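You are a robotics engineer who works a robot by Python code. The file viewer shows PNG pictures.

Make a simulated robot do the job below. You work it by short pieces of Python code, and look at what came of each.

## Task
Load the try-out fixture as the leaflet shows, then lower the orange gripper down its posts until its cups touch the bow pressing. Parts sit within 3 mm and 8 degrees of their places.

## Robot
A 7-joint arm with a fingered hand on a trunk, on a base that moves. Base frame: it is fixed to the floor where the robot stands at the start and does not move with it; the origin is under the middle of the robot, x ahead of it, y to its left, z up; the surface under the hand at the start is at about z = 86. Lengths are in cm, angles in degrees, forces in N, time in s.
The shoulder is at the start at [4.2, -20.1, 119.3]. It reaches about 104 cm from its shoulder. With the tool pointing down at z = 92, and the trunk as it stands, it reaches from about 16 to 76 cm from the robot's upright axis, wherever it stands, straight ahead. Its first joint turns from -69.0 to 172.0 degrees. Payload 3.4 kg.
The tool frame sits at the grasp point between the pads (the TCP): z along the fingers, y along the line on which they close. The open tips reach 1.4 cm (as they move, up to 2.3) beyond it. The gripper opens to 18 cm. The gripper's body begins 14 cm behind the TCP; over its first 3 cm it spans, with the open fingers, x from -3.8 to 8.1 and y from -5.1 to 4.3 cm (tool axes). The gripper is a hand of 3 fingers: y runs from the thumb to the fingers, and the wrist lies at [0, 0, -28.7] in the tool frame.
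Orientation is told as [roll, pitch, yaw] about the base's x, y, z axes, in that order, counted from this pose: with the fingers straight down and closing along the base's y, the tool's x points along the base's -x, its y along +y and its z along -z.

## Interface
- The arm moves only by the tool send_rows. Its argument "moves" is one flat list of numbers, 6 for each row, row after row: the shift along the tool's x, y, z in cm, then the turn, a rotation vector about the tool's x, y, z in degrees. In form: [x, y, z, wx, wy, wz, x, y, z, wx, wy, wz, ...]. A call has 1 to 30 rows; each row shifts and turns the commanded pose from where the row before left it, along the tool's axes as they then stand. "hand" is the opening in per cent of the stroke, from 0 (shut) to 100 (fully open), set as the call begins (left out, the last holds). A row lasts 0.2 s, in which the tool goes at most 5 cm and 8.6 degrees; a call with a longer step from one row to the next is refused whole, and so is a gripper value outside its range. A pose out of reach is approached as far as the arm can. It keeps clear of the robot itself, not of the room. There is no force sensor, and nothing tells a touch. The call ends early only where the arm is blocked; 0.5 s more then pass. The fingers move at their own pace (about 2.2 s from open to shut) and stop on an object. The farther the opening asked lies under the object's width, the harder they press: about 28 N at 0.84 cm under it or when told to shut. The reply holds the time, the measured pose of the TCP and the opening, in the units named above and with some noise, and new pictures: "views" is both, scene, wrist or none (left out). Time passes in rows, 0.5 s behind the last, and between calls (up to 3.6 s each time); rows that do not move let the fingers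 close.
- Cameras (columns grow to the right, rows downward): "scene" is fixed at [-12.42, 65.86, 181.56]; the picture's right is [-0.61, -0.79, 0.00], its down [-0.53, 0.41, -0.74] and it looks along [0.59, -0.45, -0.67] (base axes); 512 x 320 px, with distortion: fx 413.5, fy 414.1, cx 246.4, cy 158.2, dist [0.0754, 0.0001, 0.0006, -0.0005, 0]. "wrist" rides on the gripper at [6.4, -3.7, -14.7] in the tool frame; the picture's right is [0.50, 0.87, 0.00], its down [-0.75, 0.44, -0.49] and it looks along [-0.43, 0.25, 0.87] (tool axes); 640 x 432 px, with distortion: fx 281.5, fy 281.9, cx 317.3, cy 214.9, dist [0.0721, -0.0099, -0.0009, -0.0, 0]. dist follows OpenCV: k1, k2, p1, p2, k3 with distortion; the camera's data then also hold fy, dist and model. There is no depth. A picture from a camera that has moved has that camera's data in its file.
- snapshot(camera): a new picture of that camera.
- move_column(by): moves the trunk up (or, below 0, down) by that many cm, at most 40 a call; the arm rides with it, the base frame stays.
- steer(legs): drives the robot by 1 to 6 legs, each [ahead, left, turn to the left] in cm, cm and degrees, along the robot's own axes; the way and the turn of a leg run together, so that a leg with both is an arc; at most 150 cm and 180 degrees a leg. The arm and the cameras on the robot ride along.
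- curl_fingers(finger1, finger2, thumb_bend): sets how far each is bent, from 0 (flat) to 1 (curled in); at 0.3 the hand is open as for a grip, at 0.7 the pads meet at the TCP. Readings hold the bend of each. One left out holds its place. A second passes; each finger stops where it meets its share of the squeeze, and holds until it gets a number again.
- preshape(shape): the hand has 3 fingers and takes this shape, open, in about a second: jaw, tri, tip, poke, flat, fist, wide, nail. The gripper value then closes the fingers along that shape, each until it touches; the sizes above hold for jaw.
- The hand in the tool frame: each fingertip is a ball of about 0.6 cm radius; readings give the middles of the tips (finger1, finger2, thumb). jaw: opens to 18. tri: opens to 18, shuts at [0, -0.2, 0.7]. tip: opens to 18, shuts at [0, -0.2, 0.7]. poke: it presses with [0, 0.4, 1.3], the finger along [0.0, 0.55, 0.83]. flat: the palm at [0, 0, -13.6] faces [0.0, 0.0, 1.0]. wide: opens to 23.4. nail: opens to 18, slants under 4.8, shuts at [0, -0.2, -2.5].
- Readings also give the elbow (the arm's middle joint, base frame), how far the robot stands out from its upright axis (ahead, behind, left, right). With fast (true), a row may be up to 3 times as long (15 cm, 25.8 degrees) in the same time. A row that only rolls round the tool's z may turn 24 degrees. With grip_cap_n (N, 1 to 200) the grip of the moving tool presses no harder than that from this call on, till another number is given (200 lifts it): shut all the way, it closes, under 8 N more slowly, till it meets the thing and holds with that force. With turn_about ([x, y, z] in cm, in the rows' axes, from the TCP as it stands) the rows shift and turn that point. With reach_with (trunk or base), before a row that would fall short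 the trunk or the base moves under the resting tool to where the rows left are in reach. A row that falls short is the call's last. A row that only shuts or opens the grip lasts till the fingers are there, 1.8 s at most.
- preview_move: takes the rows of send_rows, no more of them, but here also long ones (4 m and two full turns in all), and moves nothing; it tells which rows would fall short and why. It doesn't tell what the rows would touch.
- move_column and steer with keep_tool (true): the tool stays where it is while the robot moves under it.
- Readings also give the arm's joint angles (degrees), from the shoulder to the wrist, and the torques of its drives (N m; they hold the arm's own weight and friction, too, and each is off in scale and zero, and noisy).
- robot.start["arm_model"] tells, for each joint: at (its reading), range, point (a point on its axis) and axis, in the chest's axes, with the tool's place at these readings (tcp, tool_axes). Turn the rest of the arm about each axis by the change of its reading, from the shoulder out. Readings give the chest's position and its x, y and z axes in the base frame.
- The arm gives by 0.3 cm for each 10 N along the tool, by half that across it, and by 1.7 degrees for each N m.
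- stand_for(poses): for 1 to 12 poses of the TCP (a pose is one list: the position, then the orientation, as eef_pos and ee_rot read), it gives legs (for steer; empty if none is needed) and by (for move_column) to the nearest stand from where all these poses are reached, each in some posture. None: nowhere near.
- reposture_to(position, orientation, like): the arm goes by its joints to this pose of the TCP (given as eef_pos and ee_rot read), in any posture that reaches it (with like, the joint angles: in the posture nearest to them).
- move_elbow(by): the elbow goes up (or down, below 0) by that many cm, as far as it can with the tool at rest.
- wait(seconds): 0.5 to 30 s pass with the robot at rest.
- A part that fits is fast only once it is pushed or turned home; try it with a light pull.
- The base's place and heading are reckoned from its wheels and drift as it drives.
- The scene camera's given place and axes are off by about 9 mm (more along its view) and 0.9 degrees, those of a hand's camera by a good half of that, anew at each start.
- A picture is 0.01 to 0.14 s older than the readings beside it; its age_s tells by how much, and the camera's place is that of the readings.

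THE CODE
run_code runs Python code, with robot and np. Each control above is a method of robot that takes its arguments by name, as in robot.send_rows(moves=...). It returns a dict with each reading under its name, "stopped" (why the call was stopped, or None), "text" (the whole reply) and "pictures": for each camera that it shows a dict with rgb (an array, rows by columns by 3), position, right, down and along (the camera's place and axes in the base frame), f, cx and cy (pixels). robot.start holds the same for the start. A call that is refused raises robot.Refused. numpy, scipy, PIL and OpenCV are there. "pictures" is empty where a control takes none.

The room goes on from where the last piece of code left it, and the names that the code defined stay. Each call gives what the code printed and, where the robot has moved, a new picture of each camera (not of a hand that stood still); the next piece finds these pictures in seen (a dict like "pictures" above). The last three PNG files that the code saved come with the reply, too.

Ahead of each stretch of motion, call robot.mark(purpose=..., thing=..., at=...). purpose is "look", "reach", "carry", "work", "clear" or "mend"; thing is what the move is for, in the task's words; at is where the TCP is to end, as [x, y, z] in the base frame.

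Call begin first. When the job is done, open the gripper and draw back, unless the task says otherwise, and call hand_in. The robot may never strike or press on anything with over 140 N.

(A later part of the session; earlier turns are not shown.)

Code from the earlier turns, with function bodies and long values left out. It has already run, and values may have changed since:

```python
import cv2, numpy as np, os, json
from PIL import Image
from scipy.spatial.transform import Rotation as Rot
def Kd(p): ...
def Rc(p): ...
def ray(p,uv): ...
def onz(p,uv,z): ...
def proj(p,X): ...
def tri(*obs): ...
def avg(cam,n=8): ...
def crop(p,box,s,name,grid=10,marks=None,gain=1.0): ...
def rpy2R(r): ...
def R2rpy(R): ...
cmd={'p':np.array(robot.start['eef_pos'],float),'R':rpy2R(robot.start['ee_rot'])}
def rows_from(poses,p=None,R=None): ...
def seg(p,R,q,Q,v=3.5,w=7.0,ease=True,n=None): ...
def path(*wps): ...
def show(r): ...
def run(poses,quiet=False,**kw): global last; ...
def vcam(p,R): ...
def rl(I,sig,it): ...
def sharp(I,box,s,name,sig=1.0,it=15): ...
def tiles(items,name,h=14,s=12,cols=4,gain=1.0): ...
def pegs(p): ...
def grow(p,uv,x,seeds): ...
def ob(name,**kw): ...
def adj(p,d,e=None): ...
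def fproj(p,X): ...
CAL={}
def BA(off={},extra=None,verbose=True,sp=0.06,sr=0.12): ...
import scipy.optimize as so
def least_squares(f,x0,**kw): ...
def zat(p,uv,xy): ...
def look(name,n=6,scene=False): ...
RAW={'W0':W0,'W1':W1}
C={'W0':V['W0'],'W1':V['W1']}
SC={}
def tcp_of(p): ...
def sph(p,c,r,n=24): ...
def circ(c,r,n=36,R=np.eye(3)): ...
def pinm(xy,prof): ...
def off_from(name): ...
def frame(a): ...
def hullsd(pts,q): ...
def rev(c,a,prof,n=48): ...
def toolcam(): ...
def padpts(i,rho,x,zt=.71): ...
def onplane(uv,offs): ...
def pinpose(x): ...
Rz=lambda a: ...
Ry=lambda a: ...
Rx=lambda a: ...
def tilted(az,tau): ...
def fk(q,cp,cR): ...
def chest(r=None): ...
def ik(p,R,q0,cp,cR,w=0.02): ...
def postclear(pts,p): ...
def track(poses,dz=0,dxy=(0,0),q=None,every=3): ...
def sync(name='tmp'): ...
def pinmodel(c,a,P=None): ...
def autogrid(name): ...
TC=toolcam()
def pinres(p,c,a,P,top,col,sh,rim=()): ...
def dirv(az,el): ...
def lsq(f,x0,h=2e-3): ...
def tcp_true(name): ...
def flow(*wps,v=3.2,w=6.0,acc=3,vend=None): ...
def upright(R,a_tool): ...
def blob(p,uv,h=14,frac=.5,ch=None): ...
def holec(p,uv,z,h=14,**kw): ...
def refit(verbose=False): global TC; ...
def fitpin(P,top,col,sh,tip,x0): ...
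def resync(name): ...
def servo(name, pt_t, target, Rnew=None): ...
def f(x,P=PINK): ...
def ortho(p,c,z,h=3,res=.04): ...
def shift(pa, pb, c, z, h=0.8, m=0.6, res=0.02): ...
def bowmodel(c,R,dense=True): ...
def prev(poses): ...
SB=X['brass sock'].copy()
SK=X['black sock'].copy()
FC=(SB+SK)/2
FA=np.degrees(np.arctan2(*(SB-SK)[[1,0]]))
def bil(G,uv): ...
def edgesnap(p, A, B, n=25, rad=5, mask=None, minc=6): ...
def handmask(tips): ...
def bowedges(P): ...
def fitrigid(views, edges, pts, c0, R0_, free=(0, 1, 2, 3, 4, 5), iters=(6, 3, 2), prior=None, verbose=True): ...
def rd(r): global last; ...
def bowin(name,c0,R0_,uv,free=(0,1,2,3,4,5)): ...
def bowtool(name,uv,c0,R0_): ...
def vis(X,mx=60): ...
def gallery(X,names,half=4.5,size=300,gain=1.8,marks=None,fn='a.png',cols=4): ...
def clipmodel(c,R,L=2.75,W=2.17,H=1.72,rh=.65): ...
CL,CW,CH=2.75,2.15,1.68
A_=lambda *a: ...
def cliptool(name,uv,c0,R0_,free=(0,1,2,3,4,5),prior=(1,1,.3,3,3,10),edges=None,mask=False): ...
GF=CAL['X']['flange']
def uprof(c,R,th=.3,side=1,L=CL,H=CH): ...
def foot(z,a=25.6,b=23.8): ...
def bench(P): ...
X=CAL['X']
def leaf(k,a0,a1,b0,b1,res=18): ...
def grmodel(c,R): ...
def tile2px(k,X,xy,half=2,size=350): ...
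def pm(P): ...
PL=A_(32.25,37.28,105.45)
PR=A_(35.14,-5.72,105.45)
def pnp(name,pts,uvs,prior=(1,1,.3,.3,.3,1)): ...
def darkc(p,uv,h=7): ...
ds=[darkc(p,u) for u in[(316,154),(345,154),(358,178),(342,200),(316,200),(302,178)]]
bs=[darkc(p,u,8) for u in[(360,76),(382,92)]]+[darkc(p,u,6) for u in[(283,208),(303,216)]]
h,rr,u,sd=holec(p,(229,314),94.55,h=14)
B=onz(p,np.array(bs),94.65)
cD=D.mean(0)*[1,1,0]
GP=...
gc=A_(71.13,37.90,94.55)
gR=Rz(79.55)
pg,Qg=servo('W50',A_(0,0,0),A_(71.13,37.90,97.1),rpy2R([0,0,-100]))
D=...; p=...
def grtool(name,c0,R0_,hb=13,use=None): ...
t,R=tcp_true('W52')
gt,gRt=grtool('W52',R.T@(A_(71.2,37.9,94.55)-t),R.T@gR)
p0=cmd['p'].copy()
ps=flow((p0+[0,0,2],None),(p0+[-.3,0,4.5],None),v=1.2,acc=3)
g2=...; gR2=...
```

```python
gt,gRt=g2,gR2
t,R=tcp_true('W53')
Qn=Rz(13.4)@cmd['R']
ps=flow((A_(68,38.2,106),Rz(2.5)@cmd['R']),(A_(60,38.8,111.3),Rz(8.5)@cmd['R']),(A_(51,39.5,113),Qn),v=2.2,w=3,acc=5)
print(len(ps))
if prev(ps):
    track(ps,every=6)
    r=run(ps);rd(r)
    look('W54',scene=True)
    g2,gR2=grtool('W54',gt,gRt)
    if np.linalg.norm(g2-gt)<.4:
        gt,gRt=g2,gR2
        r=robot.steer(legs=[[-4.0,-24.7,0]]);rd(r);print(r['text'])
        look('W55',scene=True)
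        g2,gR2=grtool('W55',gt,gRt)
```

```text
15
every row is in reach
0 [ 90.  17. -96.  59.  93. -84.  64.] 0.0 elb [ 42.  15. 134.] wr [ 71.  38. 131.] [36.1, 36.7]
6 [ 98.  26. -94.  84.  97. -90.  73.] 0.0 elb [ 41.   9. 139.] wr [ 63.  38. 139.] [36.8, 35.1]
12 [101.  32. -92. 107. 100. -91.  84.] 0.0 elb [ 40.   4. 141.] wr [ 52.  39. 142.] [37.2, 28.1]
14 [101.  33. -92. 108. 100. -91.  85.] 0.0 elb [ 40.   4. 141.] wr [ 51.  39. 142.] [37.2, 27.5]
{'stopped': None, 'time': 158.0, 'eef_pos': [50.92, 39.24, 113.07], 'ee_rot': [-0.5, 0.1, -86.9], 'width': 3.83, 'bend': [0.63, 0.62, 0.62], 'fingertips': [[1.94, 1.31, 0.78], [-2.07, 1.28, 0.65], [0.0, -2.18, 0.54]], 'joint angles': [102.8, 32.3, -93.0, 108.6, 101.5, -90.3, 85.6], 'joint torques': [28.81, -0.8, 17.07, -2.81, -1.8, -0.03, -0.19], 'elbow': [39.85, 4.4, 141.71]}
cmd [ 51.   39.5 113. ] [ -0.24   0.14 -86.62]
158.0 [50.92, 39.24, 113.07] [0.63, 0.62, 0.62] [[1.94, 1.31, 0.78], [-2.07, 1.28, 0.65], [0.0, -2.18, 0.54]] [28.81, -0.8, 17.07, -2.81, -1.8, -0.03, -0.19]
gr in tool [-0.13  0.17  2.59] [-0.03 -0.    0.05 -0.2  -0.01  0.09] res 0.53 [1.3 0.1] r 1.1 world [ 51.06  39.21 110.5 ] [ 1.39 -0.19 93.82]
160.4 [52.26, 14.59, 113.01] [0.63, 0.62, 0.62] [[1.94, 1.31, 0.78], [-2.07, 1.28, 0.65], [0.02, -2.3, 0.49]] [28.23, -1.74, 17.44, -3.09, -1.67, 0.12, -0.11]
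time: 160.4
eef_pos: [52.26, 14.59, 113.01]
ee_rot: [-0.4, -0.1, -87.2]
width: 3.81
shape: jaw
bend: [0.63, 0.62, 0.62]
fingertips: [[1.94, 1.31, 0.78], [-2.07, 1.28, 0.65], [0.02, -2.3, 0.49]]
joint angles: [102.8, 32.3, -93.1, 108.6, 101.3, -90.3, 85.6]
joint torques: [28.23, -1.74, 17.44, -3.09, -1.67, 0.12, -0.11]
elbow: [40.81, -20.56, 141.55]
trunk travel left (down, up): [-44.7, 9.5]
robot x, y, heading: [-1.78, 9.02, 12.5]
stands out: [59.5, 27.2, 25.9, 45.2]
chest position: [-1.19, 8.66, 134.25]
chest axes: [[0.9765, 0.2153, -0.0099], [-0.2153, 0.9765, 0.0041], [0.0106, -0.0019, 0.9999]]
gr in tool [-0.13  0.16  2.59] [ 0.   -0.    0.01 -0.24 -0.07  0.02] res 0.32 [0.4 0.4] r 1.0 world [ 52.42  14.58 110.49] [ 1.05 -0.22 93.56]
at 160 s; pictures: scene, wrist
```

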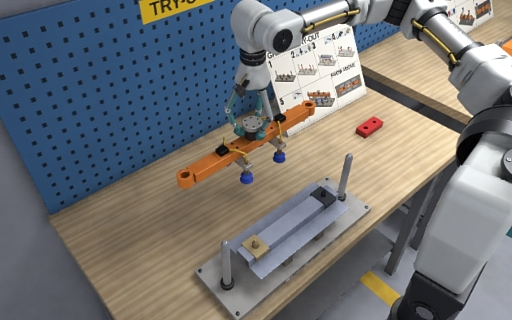

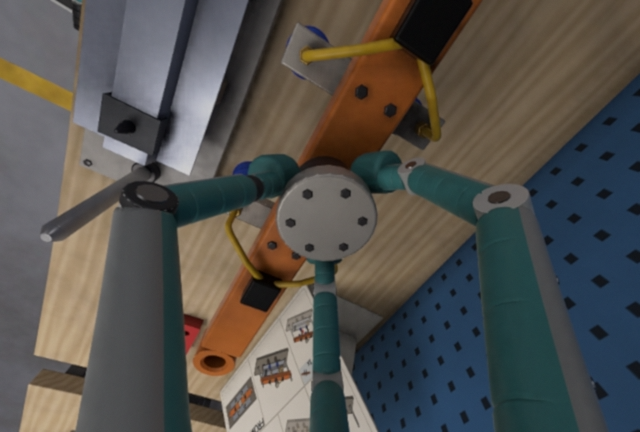

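```python
gt,gRt=g2,gR2
p=C['W55']
L={'postR':PR,'pin':SK+[0,0,3.8],'scr':X['scr R near']}
print({k:fproj(p,v) for k,v in L.items()})
tl=[crop(p,(u[0]-15,u[1]-15,u[0]+15,u[1]+15),12,None,grid=5,gain=1.6,marks=[u]) for u in [fproj(p,v) for v in L.values()]]
Image.fromarray(np.hstack(tl)).save('a.png')
def gridobs(name):
    p=C[name];uv=pegs(RAW[name]);g=CAL['g'];a=np.radians(g[3]);e=np.array([np.sin(a),-np.cos(a),0]);n=np.array([np.cos(a),np.sin(a),0])
    if len(uv)==0: return np.zeros((0,3)),np.zeros((0,2))
    v=ray(p,uv);Y=p['position']+v*(((g[:3]-p['position'])@n)/(v@n))[:,None]
    G=np.c_[(Y-g[:3])@e/g[4],(Y[:,2]-g[2])/g[5]];ij=np.round(G);ok=(np.abs(G-ij).max(1)<.3)&(ij[:,0]>=0)&(ij[:,0]<=30)&(ij[:,1]>=0)
    print(ok.sum(),(G-ij)[ok].mean(0)*3.8,(G-ij)[ok].std(0)*3.8)
    return g[:3]+ij[ok,:1]*g[4]*e+ij[ok,1:]*g[5]*A_(0,0,1),uv[ok]
Pg,Ug=gridobs('W55')
t,R=tcp_true('W55');s=SC['W55']
crop(s,(165,90,330,200),8,'b.png',grid=20,marks=fproj(s,grmodel(t+R@gt,R@gRt)))
```

```text
{'postR': array([ 42.54, 239.62]), 'pin': array([113.39, 133.59]), 'scr': array([ 85.68, 163.61])}
47 [-0.61  0.09] [0.09 0.03]
at 160 s; pictures: a.png, b.png
```

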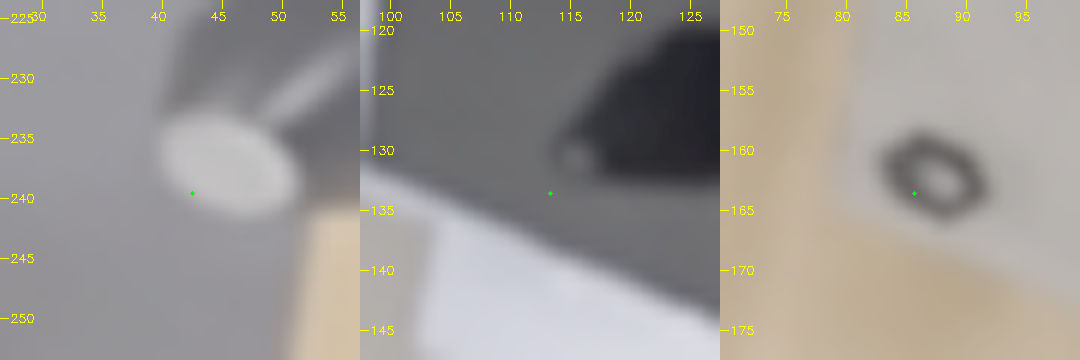

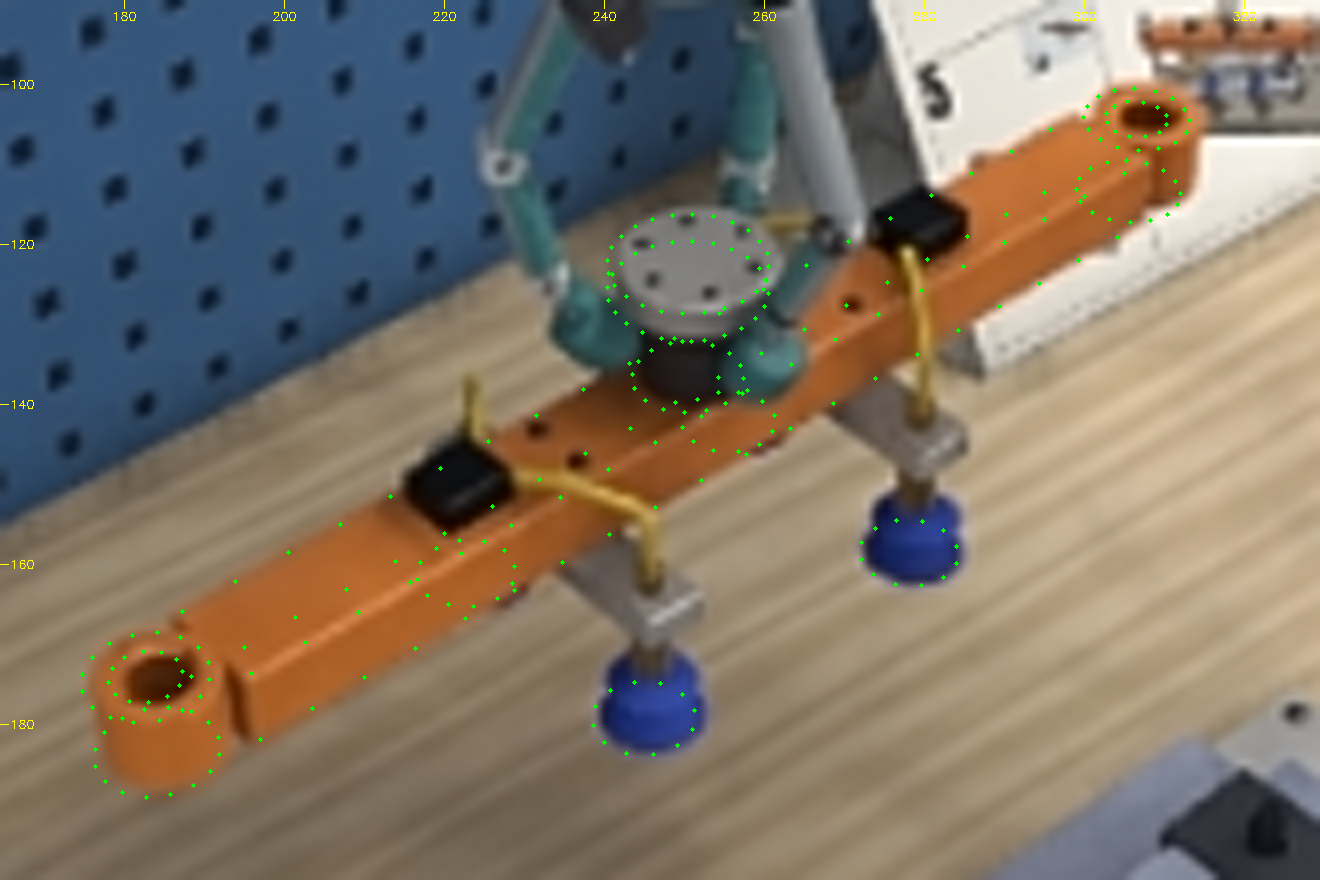

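```python
def pnp(name,pts,uvs,w=None,prior=(1,1,.2,.3,.3,1)):
    p=dict(C[name]);p0=p['position'].copy();R0_=Rc(p);w=np.ones(len(pts)) if w is None else np.array(w)
    def cam(x):
        q=dict(p);q['position']=p0+x[:3];R=Rot.from_rotvec(x[3:],degrees=True).as_matrix()@R0_
        q['right'],q['down'],q['along']=R.T;return q
    s_=so.least_squares(lambda x:np.r_[((fproj(cam(x),np.array(pts))-uvs)*w[:,None]).ravel()/.7,x/np.array(prior)],np.zeros(6));q=cam(s_.x)
    print('pnp',s_.x,(fproj(q,np.array(pts))-uvs)[:6].round(1).tolist());return q
C0=dict(C['W55'])
q=pnp('W55',np.vstack([list(L.values()),Pg]),np.vstack([[(45.7,237.2),(115.6,130.8),(87.4,162.4)],Ug]),np.r_[1,1,1,np.full(len(Pg),.3)])
C['W55']=q
t,R=tcp_true('W55');print(t,R2rpy(R),'gripper',t+R@gt,Rot.from_matrix(R@gRt).as_euler('xyz',degrees=True))
print('scene',fproj(s,t+R@(gt+gRt@A_(21.55,0,0))),fproj(s,t+R@(gt+gRt@A_(-21.55,0,0))))
cmd['p'],cmd['R']=t.copy(),R.copy()   # rows are relative, so plan in the corrected frame
PM=(PL+PR)/2;PA=np.degrees(np.arctan2(*(PL-PR)[[1,0]]));print(PM,PA)
Rgoal=Rz(PA)@gRt.T
pg=A_(PM[0],PM[1],110.3)-Rgoal@gt;print(pg,R2rpy(Rgoal))
ps=flow(((t+pg)/2+[0,0,.4],None),(pg,Rgoal),v=2.0,w=3,acc=5)
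if prev(ps):
    track(ps,every=6)
    r=run(ps);rd(r)
    look('W56',scene=True)
    g2,gR2=grtool('W56',gt,gRt)
    crop(SC['W56'],(200,115,380,290),6,'b.png',grid=20)
```

```text
pnp [-0.08 -0.4   0.03 -0.02 -0.02 -0.14] [[-0.3, 0.1], [0.2, 0.3], [0.2, -0.3], [0.1, 0.2], [0.1, 0.1], [-0.0, 0.0]]
[ 52.16  14.28 113.12] [ -0.21   0.16 -87.17] gripper [ 52.32  14.17 110.52] [ 1.03 -0.2  93.42]
scene [184.3 173.4] [308.   104.02]
[ 33.7   15.78 105.45] 93.84502687997531
[ 33.49  15.9  112.89] [  0.83  -0.03 -86.74]
every row is in reach
0 [103.  33. -93. 109. 101. -90.  85.] 0.0 elb [ 41. -21. 141.] wr [ 52.  14. 142.] [32.9, 36.4]
6 [105.  34. -92. 125. 103. -88. 100.] 0.0 elb [ 41. -22. 142.] wr [ 42.  15. 142.] [29.9, 31.7]
12 [106.  32. -91. 137. 104. -86. 114.] 0.0 elb [ 41. -20. 143.] wr [ 33.  16. 142.] [29.3, 29.2]
13 [106.  32. -91. 137. 104. -86. 114.] 0.0 elb [ 41. -20. 144.] wr [ 33.  16. 142.] [29.3, 29.2]
{'stopped': None, 'time': 164.5, 'eef_pos': [33.43, 16.19, 112.76], 'ee_rot': [0.8, -0.2, -86.7], 'width': 3.7, 'bend': [0.63, 0.62, 0.62], 'fingertips': [[1.97, 1.2, 0.67], [-2.07, 1.28, 0.65], [-0.01, -2.33, 0.77]], 'joint angles': [106.0, 30.7, -89.9, 136.8, 104.4, -86.5, 114.7], 'joint torques': [21.34, 0.63, 14.64, -3.67, -1.99, 0.04, -0.07], 'elbow': [40.72, -19.21, 143.45]}
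cmd [ 33.49  15.9  112.89] [  0.83  -0.03 -86.74]
164.5 [33.43, 16.19, 112.76] [0.63, 0.62, 0.62] [[1.97, 1.2, 0.67], [-2.07, 1.28, 0.65], [-0.01, -2.33, 0.77]] [21.34, 0.63, 14.64, -3.67, -1.99, 0.04, -0.07]
gr in tool [-0.13  0.14  2.65] [-0.   -0.02  0.05 -0.52  0.04  0.48] res 0.33 [0.3 0.5] r 0.99 world [ 33.91  16.18 110.26] [-0.58  0.24 94.49]
at 165 s; pictures: scene, wrist, b.png
```

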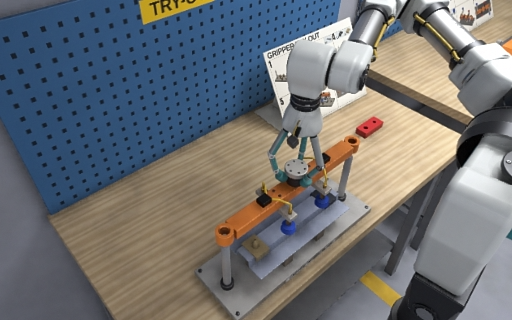

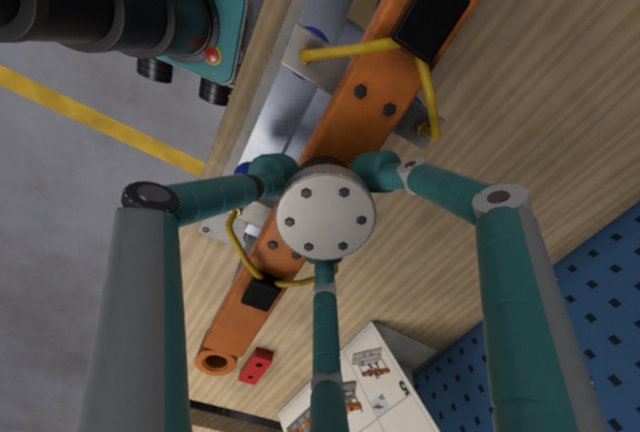

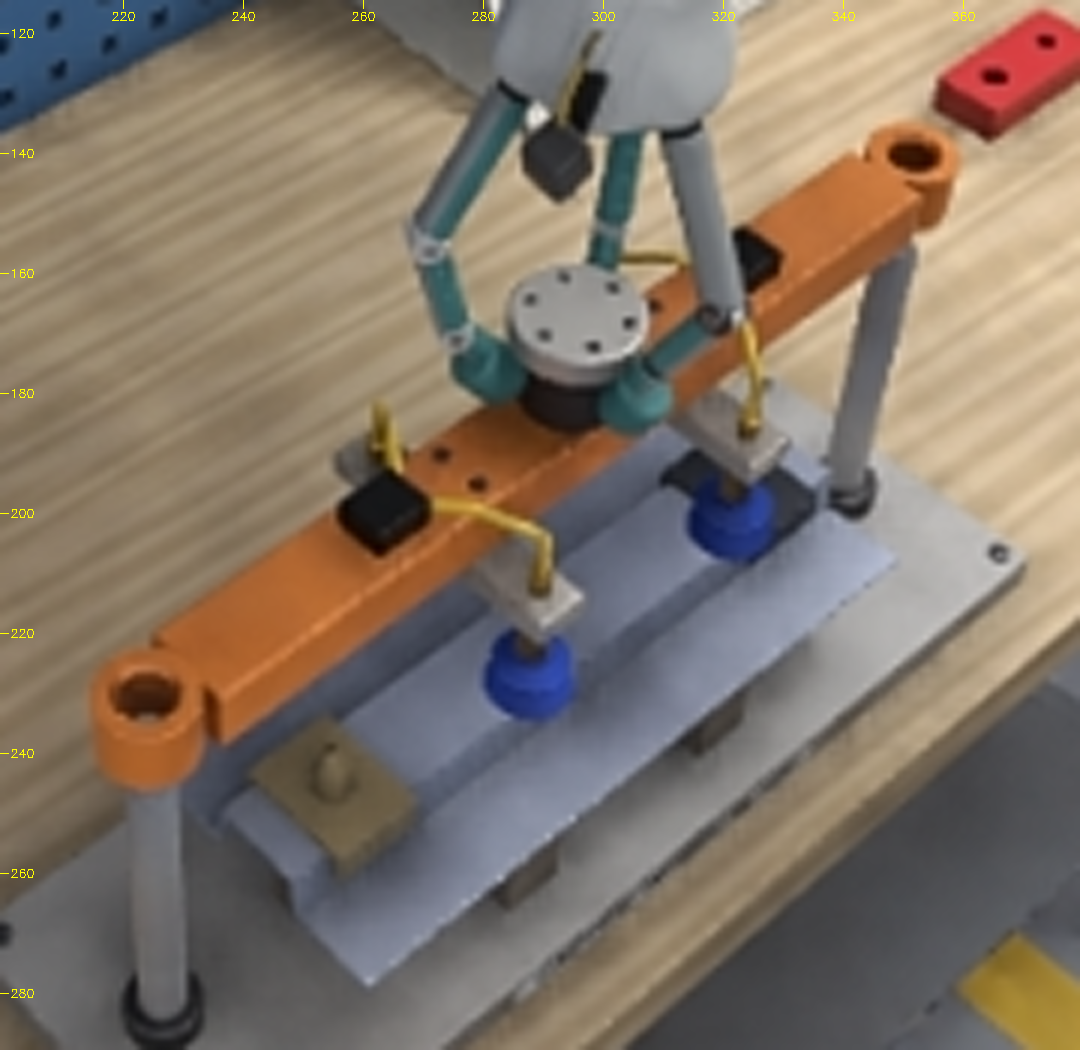

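```python
gt,gRt=g2,gR2
# red block holes as extra landmarks
print([(k,round(d)) for k,_,d in vis(A_(55,-38,88),45)])
def redh(k,uvs): return [darkc(C[k],u,h) for u,h in uvs]
o={'W39':redh('W39',[((265,392),7),((253,409),6)]),'W43':redh('W43',[((163,213),18),((136,259),13)]),'W21':redh('W21',[((457,309),13),((428,344),9)]),'W20':redh('W20',[((274,294),7),((258,307),6)])}
RH=[]
for i in range(2):
    a=tri(*[(C[k],o[k][i]) for k in o]);print(a);RH.append(a[0])
p=C['W56'];L={'scr':X['scr R near'],'r1':RH[0],'r2':RH[1],'leaf':X['leaf BL']}
print({k:fproj(p,v) for k,v in L.items()})
tl=[crop(p,(u[0]-15,u[1]-15,u[0]+15,u[1]+15),11,None,grid=5,gain=1.4,marks=[u]) for u in [fproj(p,v) for v in L.values()]]
Image.fromarray(np.hstack(tl)).save('a.png')
Pg,Ug=gridobs('W56')
s=SC['W56']
tl=[crop(s,(208,212,244,252),16,None,grid=5),crop(s,(332,127,368,167),16,None,grid=5)]
tl2=[crop(SC['W55'],(208,232,244,292),10,None,grid=5),crop(SC['W55'],(326,144,362,204),10,None,grid=5)]
Image.fromarray(np.hstack(tl)).save('b.png');Image.fromarray(np.hstack(tl2)).save('c.png')
```

```text
[('W2', 35), ('W3', 28), ('W3b', 28), ('tmp', 39), ('W4', 28), ('W5', 26), ('W6', 26), ('W7', 27), ('W21', 32), ('W22', 30), ('W23', 32), ('W24', 30), ('W25', 30), ('W26', 31), ('W27', 30), ('W28', 30), ('W29', 30), ('W30', 29), ('W31', 30), ('W32', 31), ('W43', 24), ('W44', 22), ('W45', 22)]
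(array([ 52.12, -36.69,  88.36]), [array([ 0.3, -0.2]), array([-0.3, -0.7]), array([-0.2,  0. ]), array([-0.1,  0.4])])
(array([ 52.45, -41.66,  88.38]), [array([ 0.4, -0.2]), array([-0.5, -0.5]), array([-0.2,  0. ]), array([-0.1,  0.3])])
{'scr': array([203.73, 228.56]), 'r1': array([256.88, 364.15]), 'r2': array([248.09, 376.09]), 'leaf': array([369.15, 320.08])}
24 [-0.44  0.28] [0.11 0.06]
at 165 s; pictures: a.png, b.png, c.png
```

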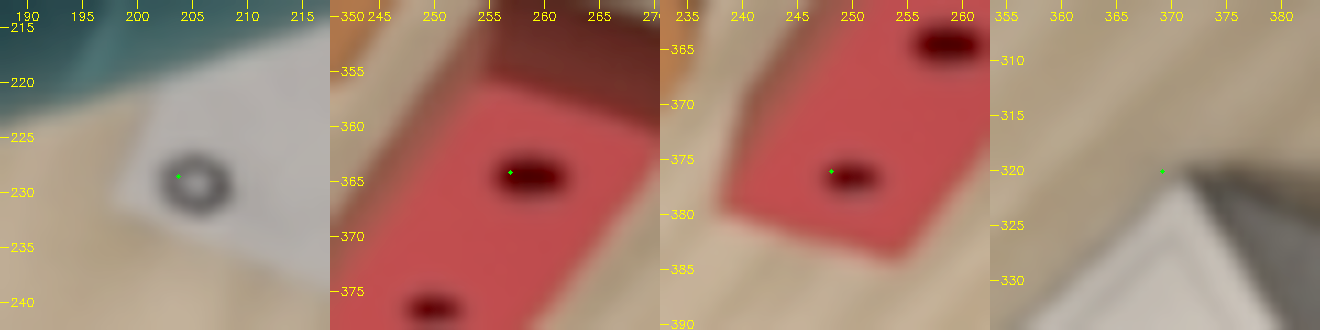

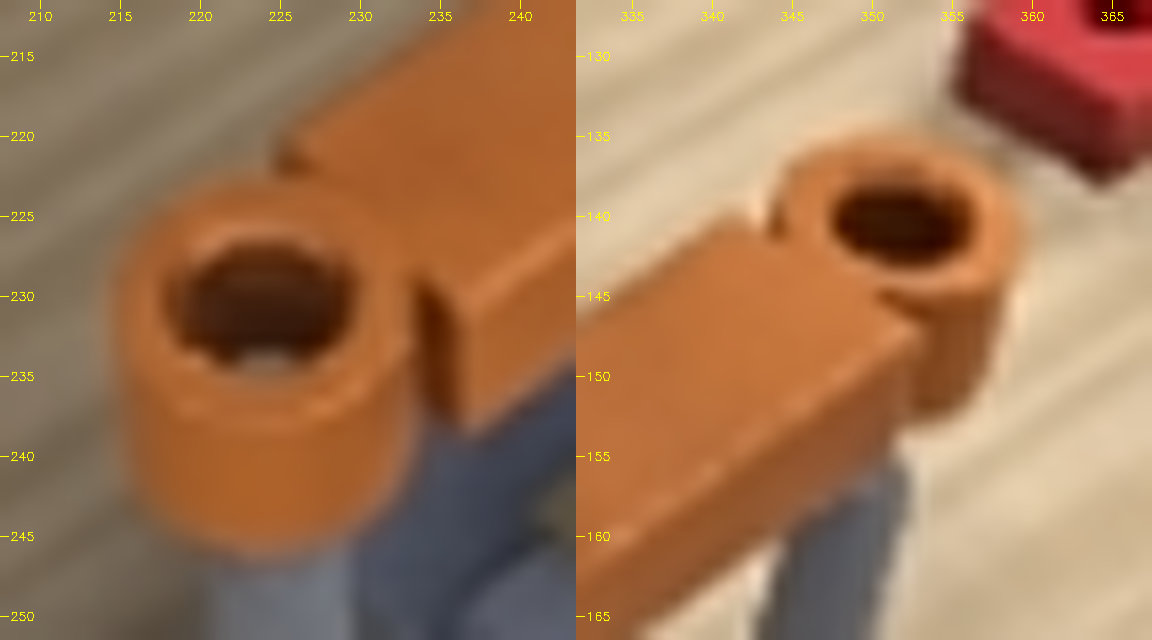

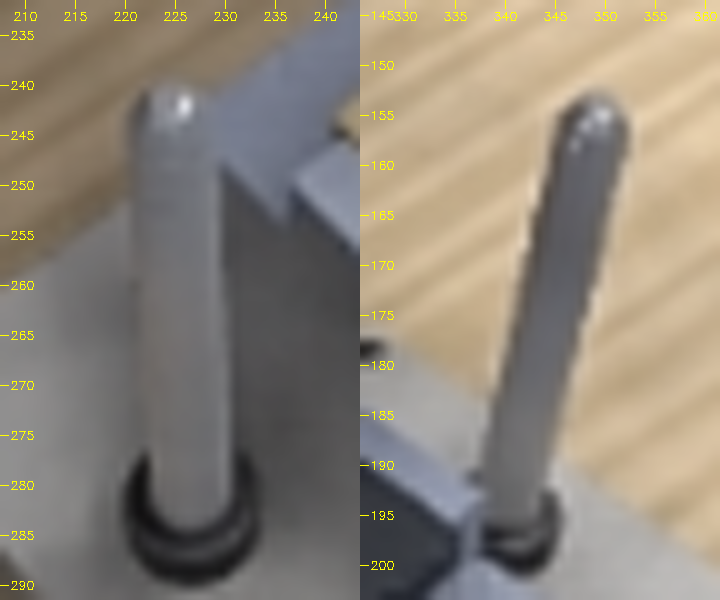

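```python
C056=dict(C['W56'])
U=[darkc(p,(205.3,229.3),6),darkc(p,(258.7,364.6),6),darkc(p,(249.9,376.6),5),A_(370.6,320.0)];print(U)
U[0]=A_(205.3,229.3)
q=pnp('W56',np.vstack([list(L.values()),Pg]),np.vstack([U,Ug]),np.r_[1,1,1,.5,np.full(len(Pg),.3)],prior=(.3,.5,.2,.3,.3,.5))
C['W56']=q
t,R=tcp_true('W56');gw=t+R@gt;gW=R@gRt
print('gripper',gw,Rot.from_matrix(gW).as_euler('xyz',degrees=True))
for sgn,P,uv,top in[(1,PL,(223.8,230.4),(224.6,241.3)),(-1,PR,(351.8,140.5),(349.3,154.0))]:
    b=gw+gW@A_(sgn*21.5,0,0);bb=gw+gW@A_(sgn*21.5,0,-3)
    d=np.array(top)-fproj(s,P)
    print('bush',b,'bottom-post',bb-P,'scene pred',fproj(s,b),'obs',uv,'post px resid',d,'scene-based',onz(s,np.array(uv)-d,b[2])-P)
mk=np.vstack([bowmodel(A_(FC[0],FC[1],95.4),Rz(FA)),clipmodel(A_(SB[0],SB[1],95.65),Rz(3.8),CL,CW,CH,.85),grmodel(gw,gW)])
crop(q,(170,0,470,400),3,'a.png',grid=20,marks=fproj(q,mk))
```

```text
[array([205.38, 229.36]), array([258.79, 364.57]), array([249.91, 376.72]), array([370.6, 320. ])]
pnp [-0.05 -0.07 -0.03  0.02  0.09 -0.27] [[0.0, -0.1], [-0.1, 0.1], [0.0, -0.0], [0.4, 0.4], [0.3, -0.0], [0.3, 0.0]]
gripper [ 33.81  16.09 110.22] [-0.49  0.22 94.22]
bush [ 32.22  37.54 110.13] bottom-post [0.   0.25 1.68] scene pred [223.34 229.36] obs (223.8, 230.4) post px resid [-0.39 -0.49] scene-based [-0.46  0.34  4.68]
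bush [ 35.39  -5.35 110.3 ] bottom-post [0.27 0.36 1.85] scene pred [350.94 140.13] obs (351.8, 140.5) post px resid [-0.1   0.29] scene-based [0.07 0.2  4.85]
at 165 s; pictures: a.png
```

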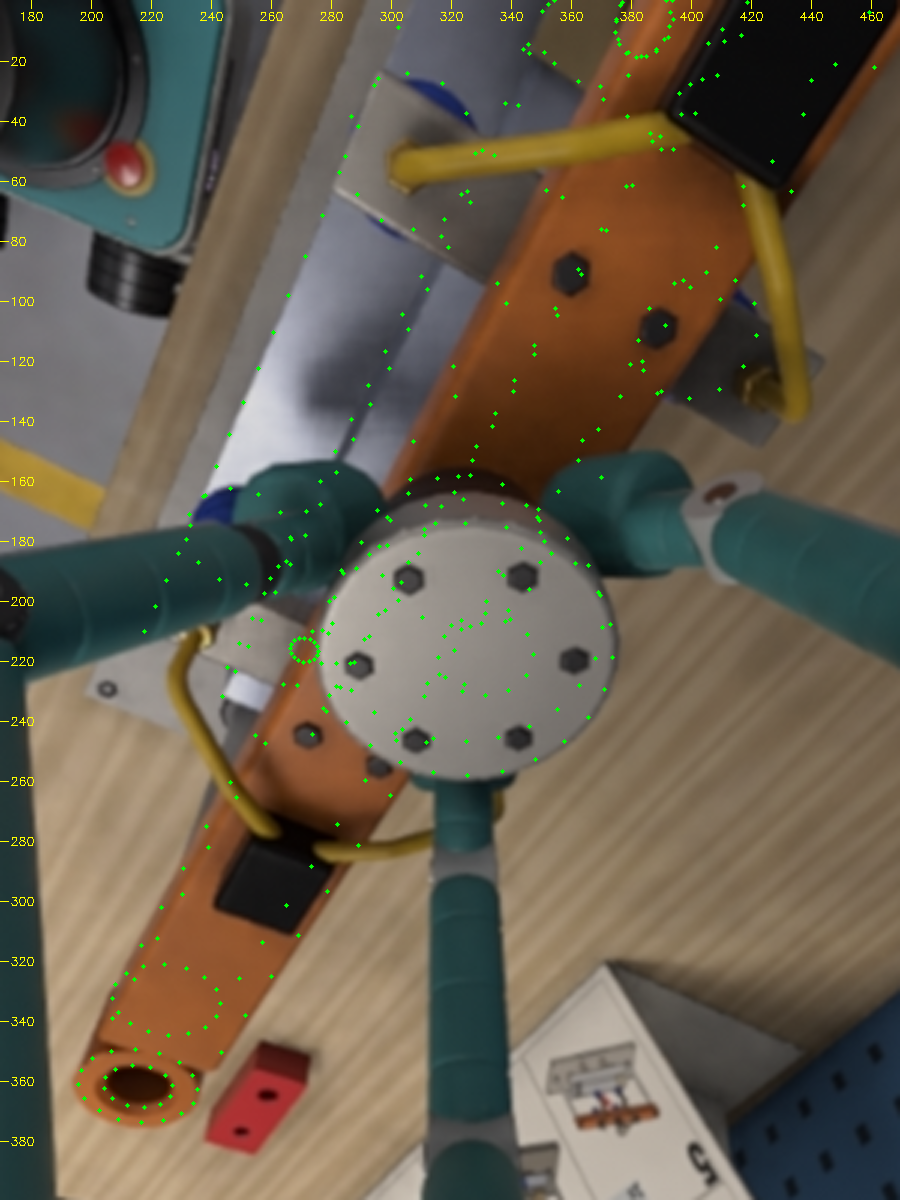

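```python
Qa=Rz(-.42)@Rot.from_rotvec(dirv(PA,0)*.3,degrees=True).as_matrix()@cmd['R']
pa=cmd['p']+[0.0,-.25,-1.0]
ps=path((pa,Qa,dict(v=.5,w=.3)),(pa+[0,0,-2.4],None,dict(v=.45)))
if prev(ps):
    robot.mark(purpose='carry',thing='orange gripper',at=[33.6,15.9,104.5])
    r=run(ps);rd(r)
    look('W57',scene=True)
    g2,gR2=grtool('W57',gt,gRt)
    crop(SC['W57'],(200,115,380,290),6,'b.png',grid=20)
```

```text
every row is in reach
{'stopped': None, 'time': 167.1, 'eef_pos': [33.61, 15.96, 109.43], 'ee_rot': [0.5, -0.1, -87.3], 'width': 3.68, 'bend': [0.63, 0.62, 0.62], 'fingertips': [[1.97, 1.2, 0.67], [-2.07, 1.28, 0.65], [-0.01, -2.33, 0.77]], 'joint angles': [102.6, 31.1, -93.5, 138.1, 98.6, -84.7, 116.0], 'joint torques': [21.76, -0.18, 14.32, -3.03, -2.0, 0.04, -0.14], 'elbow': [41.18, -19.0, 141.43]}
cmd [ 33.49  15.65 109.49] [  0.53  -0.03 -87.16]
167.1 [33.61, 15.96, 109.43] [0.63, 0.62, 0.62] [[1.97, 1.2, 0.67], [-2.07, 1.28, 0.65], [-0.01, -2.33, 0.77]] [21.76, -0.18, 14.32, -3.03, -2.0, 0.04, -0.14]
gr in tool [-0.13  0.14  2.65] [ 0.    0.   -0.    0.24 -0.01 -0.13] res 0.35 [0.2 0.5] r 0.99 world [ 33.95  15.95 106.9 ] [-0.14  0.1  93.8 ]
at 167 s; pictures: scene, wrist, b.png
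```

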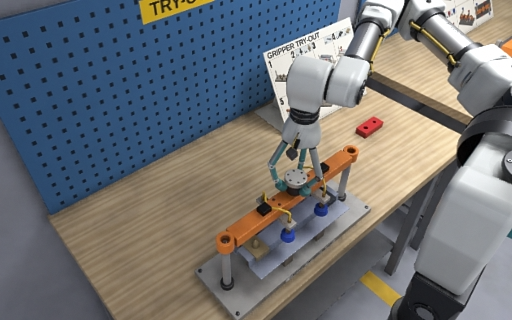

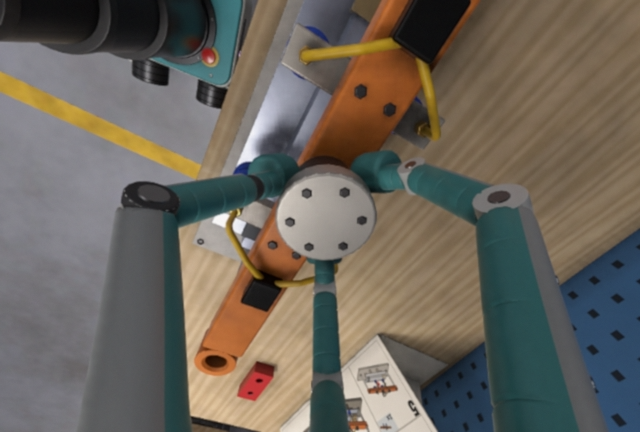

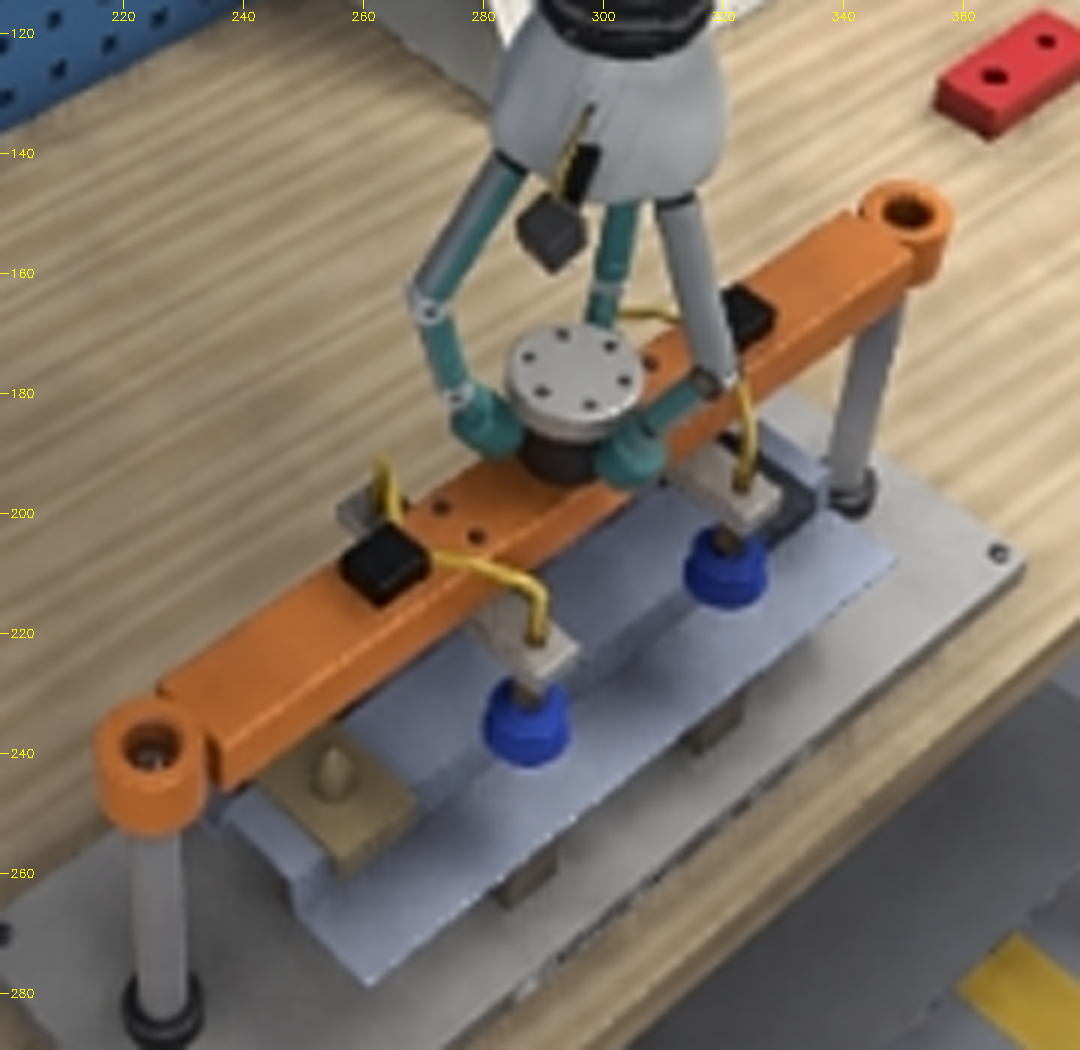

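```python
p0=cmd['p'].copy()
ps=path((p0+[0,0,-4.3],None,dict(v=.8)),(p0+[0,0,-5.3],None,dict(v=.3)))
if prev(ps):
    robot.mark(purpose='work',thing='orange gripper',at=[33.6,15.9,104.2])
    r=run(ps);rd(r)
    look('W58',scene=True)
    g2,gR2=grtool('W58',gt,gRt) if False else (None,None)
    crop(SC['W58'],(200,130,380,300),6,'b.png',grid=20)
```

```text
every row is in reach
{'stopped': None, 'time': 170.1, 'eef_pos': [33.57, 15.89, 104.45], 'ee_rot': [0.5, 0.0, -87.3], 'width': 3.7, 'bend': [0.63, 0.62, 0.62], 'fingertips': [[2.07, 1.29, 0.58], [-2.13, 1.37, 0.68], [0.01, -2.14, 0.69]], 'joint angles': [98.1, 30.9, -98.9, 138.6, 90.2, -82.3, 116.9], 'joint torques': [18.72, -1.17, 10.64, -0.04, -0.48, 0.02, -0.18], 'elbow': [41.43, -18.91, 138.48]}
cmd [ 33.49  15.65 104.19] [  0.53  -0.03 -87.16]
170.1 [33.57, 15.89, 104.45] [0.63, 0.62, 0.62] [[2.07, 1.29, 0.58], [-2.13, 1.37, 0.68], [0.01, -2.14, 0.69]] [18.72, -1.17, 10.64, -0.04, -0.48, 0.02, -0.18]
at 170 s; pictures: scene, wrist, b.png
```

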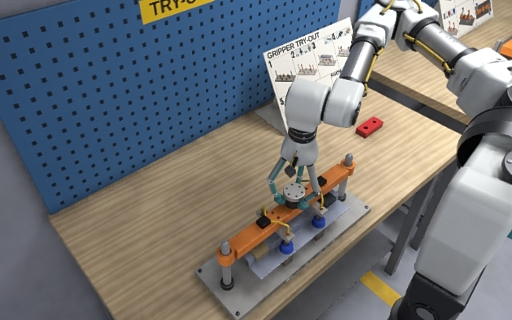

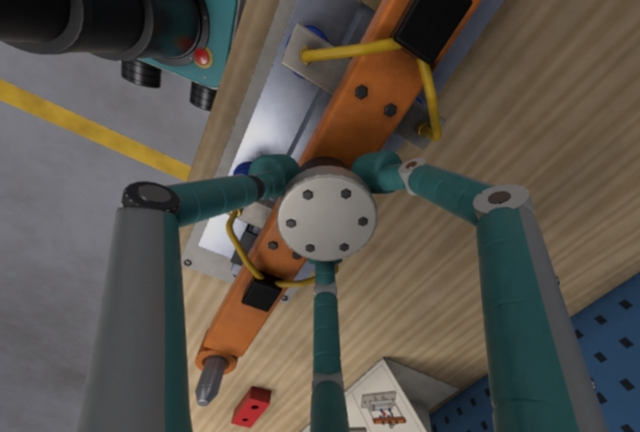

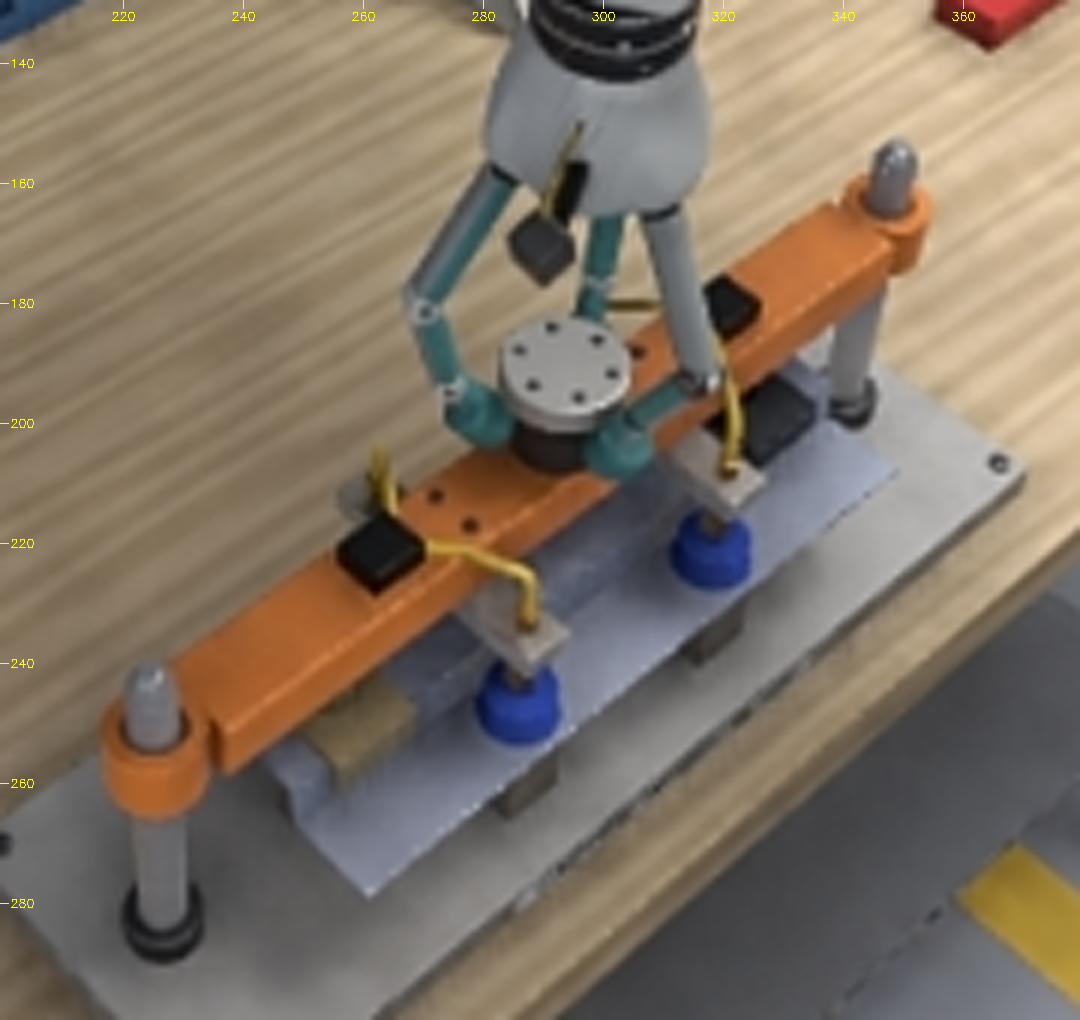

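```python
p0=cmd['p'].copy()
ps=flow((p0+[0,0,5],None),(p0+[1.5,-.3,9.5],None),(p0+[9,-2,15],None),v=2.8)
if prev(ps):
    robot.mark(purpose='clear',thing='orange gripper',at=list(p0+[9,-2,15]))
    r=run([(cmd['p'].copy(),cmd['R'].copy())]*2,hand=55);rd(r)
    if min(np.hypot(t_[0],t_[1]) for t_ in r['fingertips'])>4.3:
        r=run(ps);rd(r)
        look('W59',scene=True)
        s=SC['W59']
        cups=np.vstack([circ(A_(PM[0],PM[1],93.15)+Rz(PA)@A_(a*6.05,b*4.7,0),1.7,16) for a in(-1,1) for b in(-1,1)])
        crop(s,(200,130,380,300),6,'a.png',grid=20)
        crop(s,(265,195,345,270),12,'b.png',grid=20,marks=fproj(s,cups))
        crop(C['W59'],(0,0,400,432),2.5,'c.png',grid=50,gain=1.3)
```

```text
every row is in reach
{'stopped': None, 'time': 172.0, 'eef_pos': [33.53, 15.82, 104.17], 'ee_rot': [0.3, -0.3, -87.3], 'width': 9.72, 'bend': [0.48, 0.48, 0.48], 'fingertips': [[4.8, 2.83, 0.71], [-4.82, 2.74, 0.71], [0.06, -5.6, 0.69]], 'joint angles': [97.7, 30.8, -99.2, 138.3, 90.0, -82.3, 116.7], 'joint torques': [17.34, -1.29, 9.74, -0.32, -0.86, 0.09, -0.1], 'elbow': [41.51, -19.09, 138.21]}
cmd [ 33.49  15.65 104.19] [  0.53  -0.03 -87.16]
172.0 [33.53, 15.82, 104.17] [0.48, 0.48, 0.48] [[4.8, 2.83, 0.71], [-4.82, 2.74, 0.71], [0.06, -5.6, 0.69]] [17.34, -1.29, 9.74, -0.32, -0.86, 0.09, -0.1]
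{'stopped': None, 'time': 174.4, 'eef_pos': [42.49, 14.08, 119.05], 'ee_rot': [0.2, -0.3, -87.2], 'width': 9.72, 'bend': [0.48, 0.48, 0.48], 'fingertips': [[4.8, 2.83, 0.71], [-4.82, 2.74, 0.71], [0.06, -5.6, 0.69]], 'joint angles': [109.8, 34.8, -87.6, 122.4, 110.5, -93.2, 98.1], 'joint torques': [19.06, -0.82, 9.98, -3.4, -0.92, 0.03, -0.12], 'elbow': [39.25, -22.05, 145.17]}
cmd [ 42.49  13.65 119.19] [  0.53  -0.03 -87.16]
174.4 [42.49, 14.08, 119.05] [0.48, 0.48, 0.48] [[4.8, 2.83, 0.71], [-4.82, 2.74, 0.71], [0.06, -5.6, 0.69]] [19.06, -0.82, 9.98, -3.4, -0.92, 0.03, -0.12]
at 174 s; pictures: scene, wrist, a.png, b.png, c.png
```

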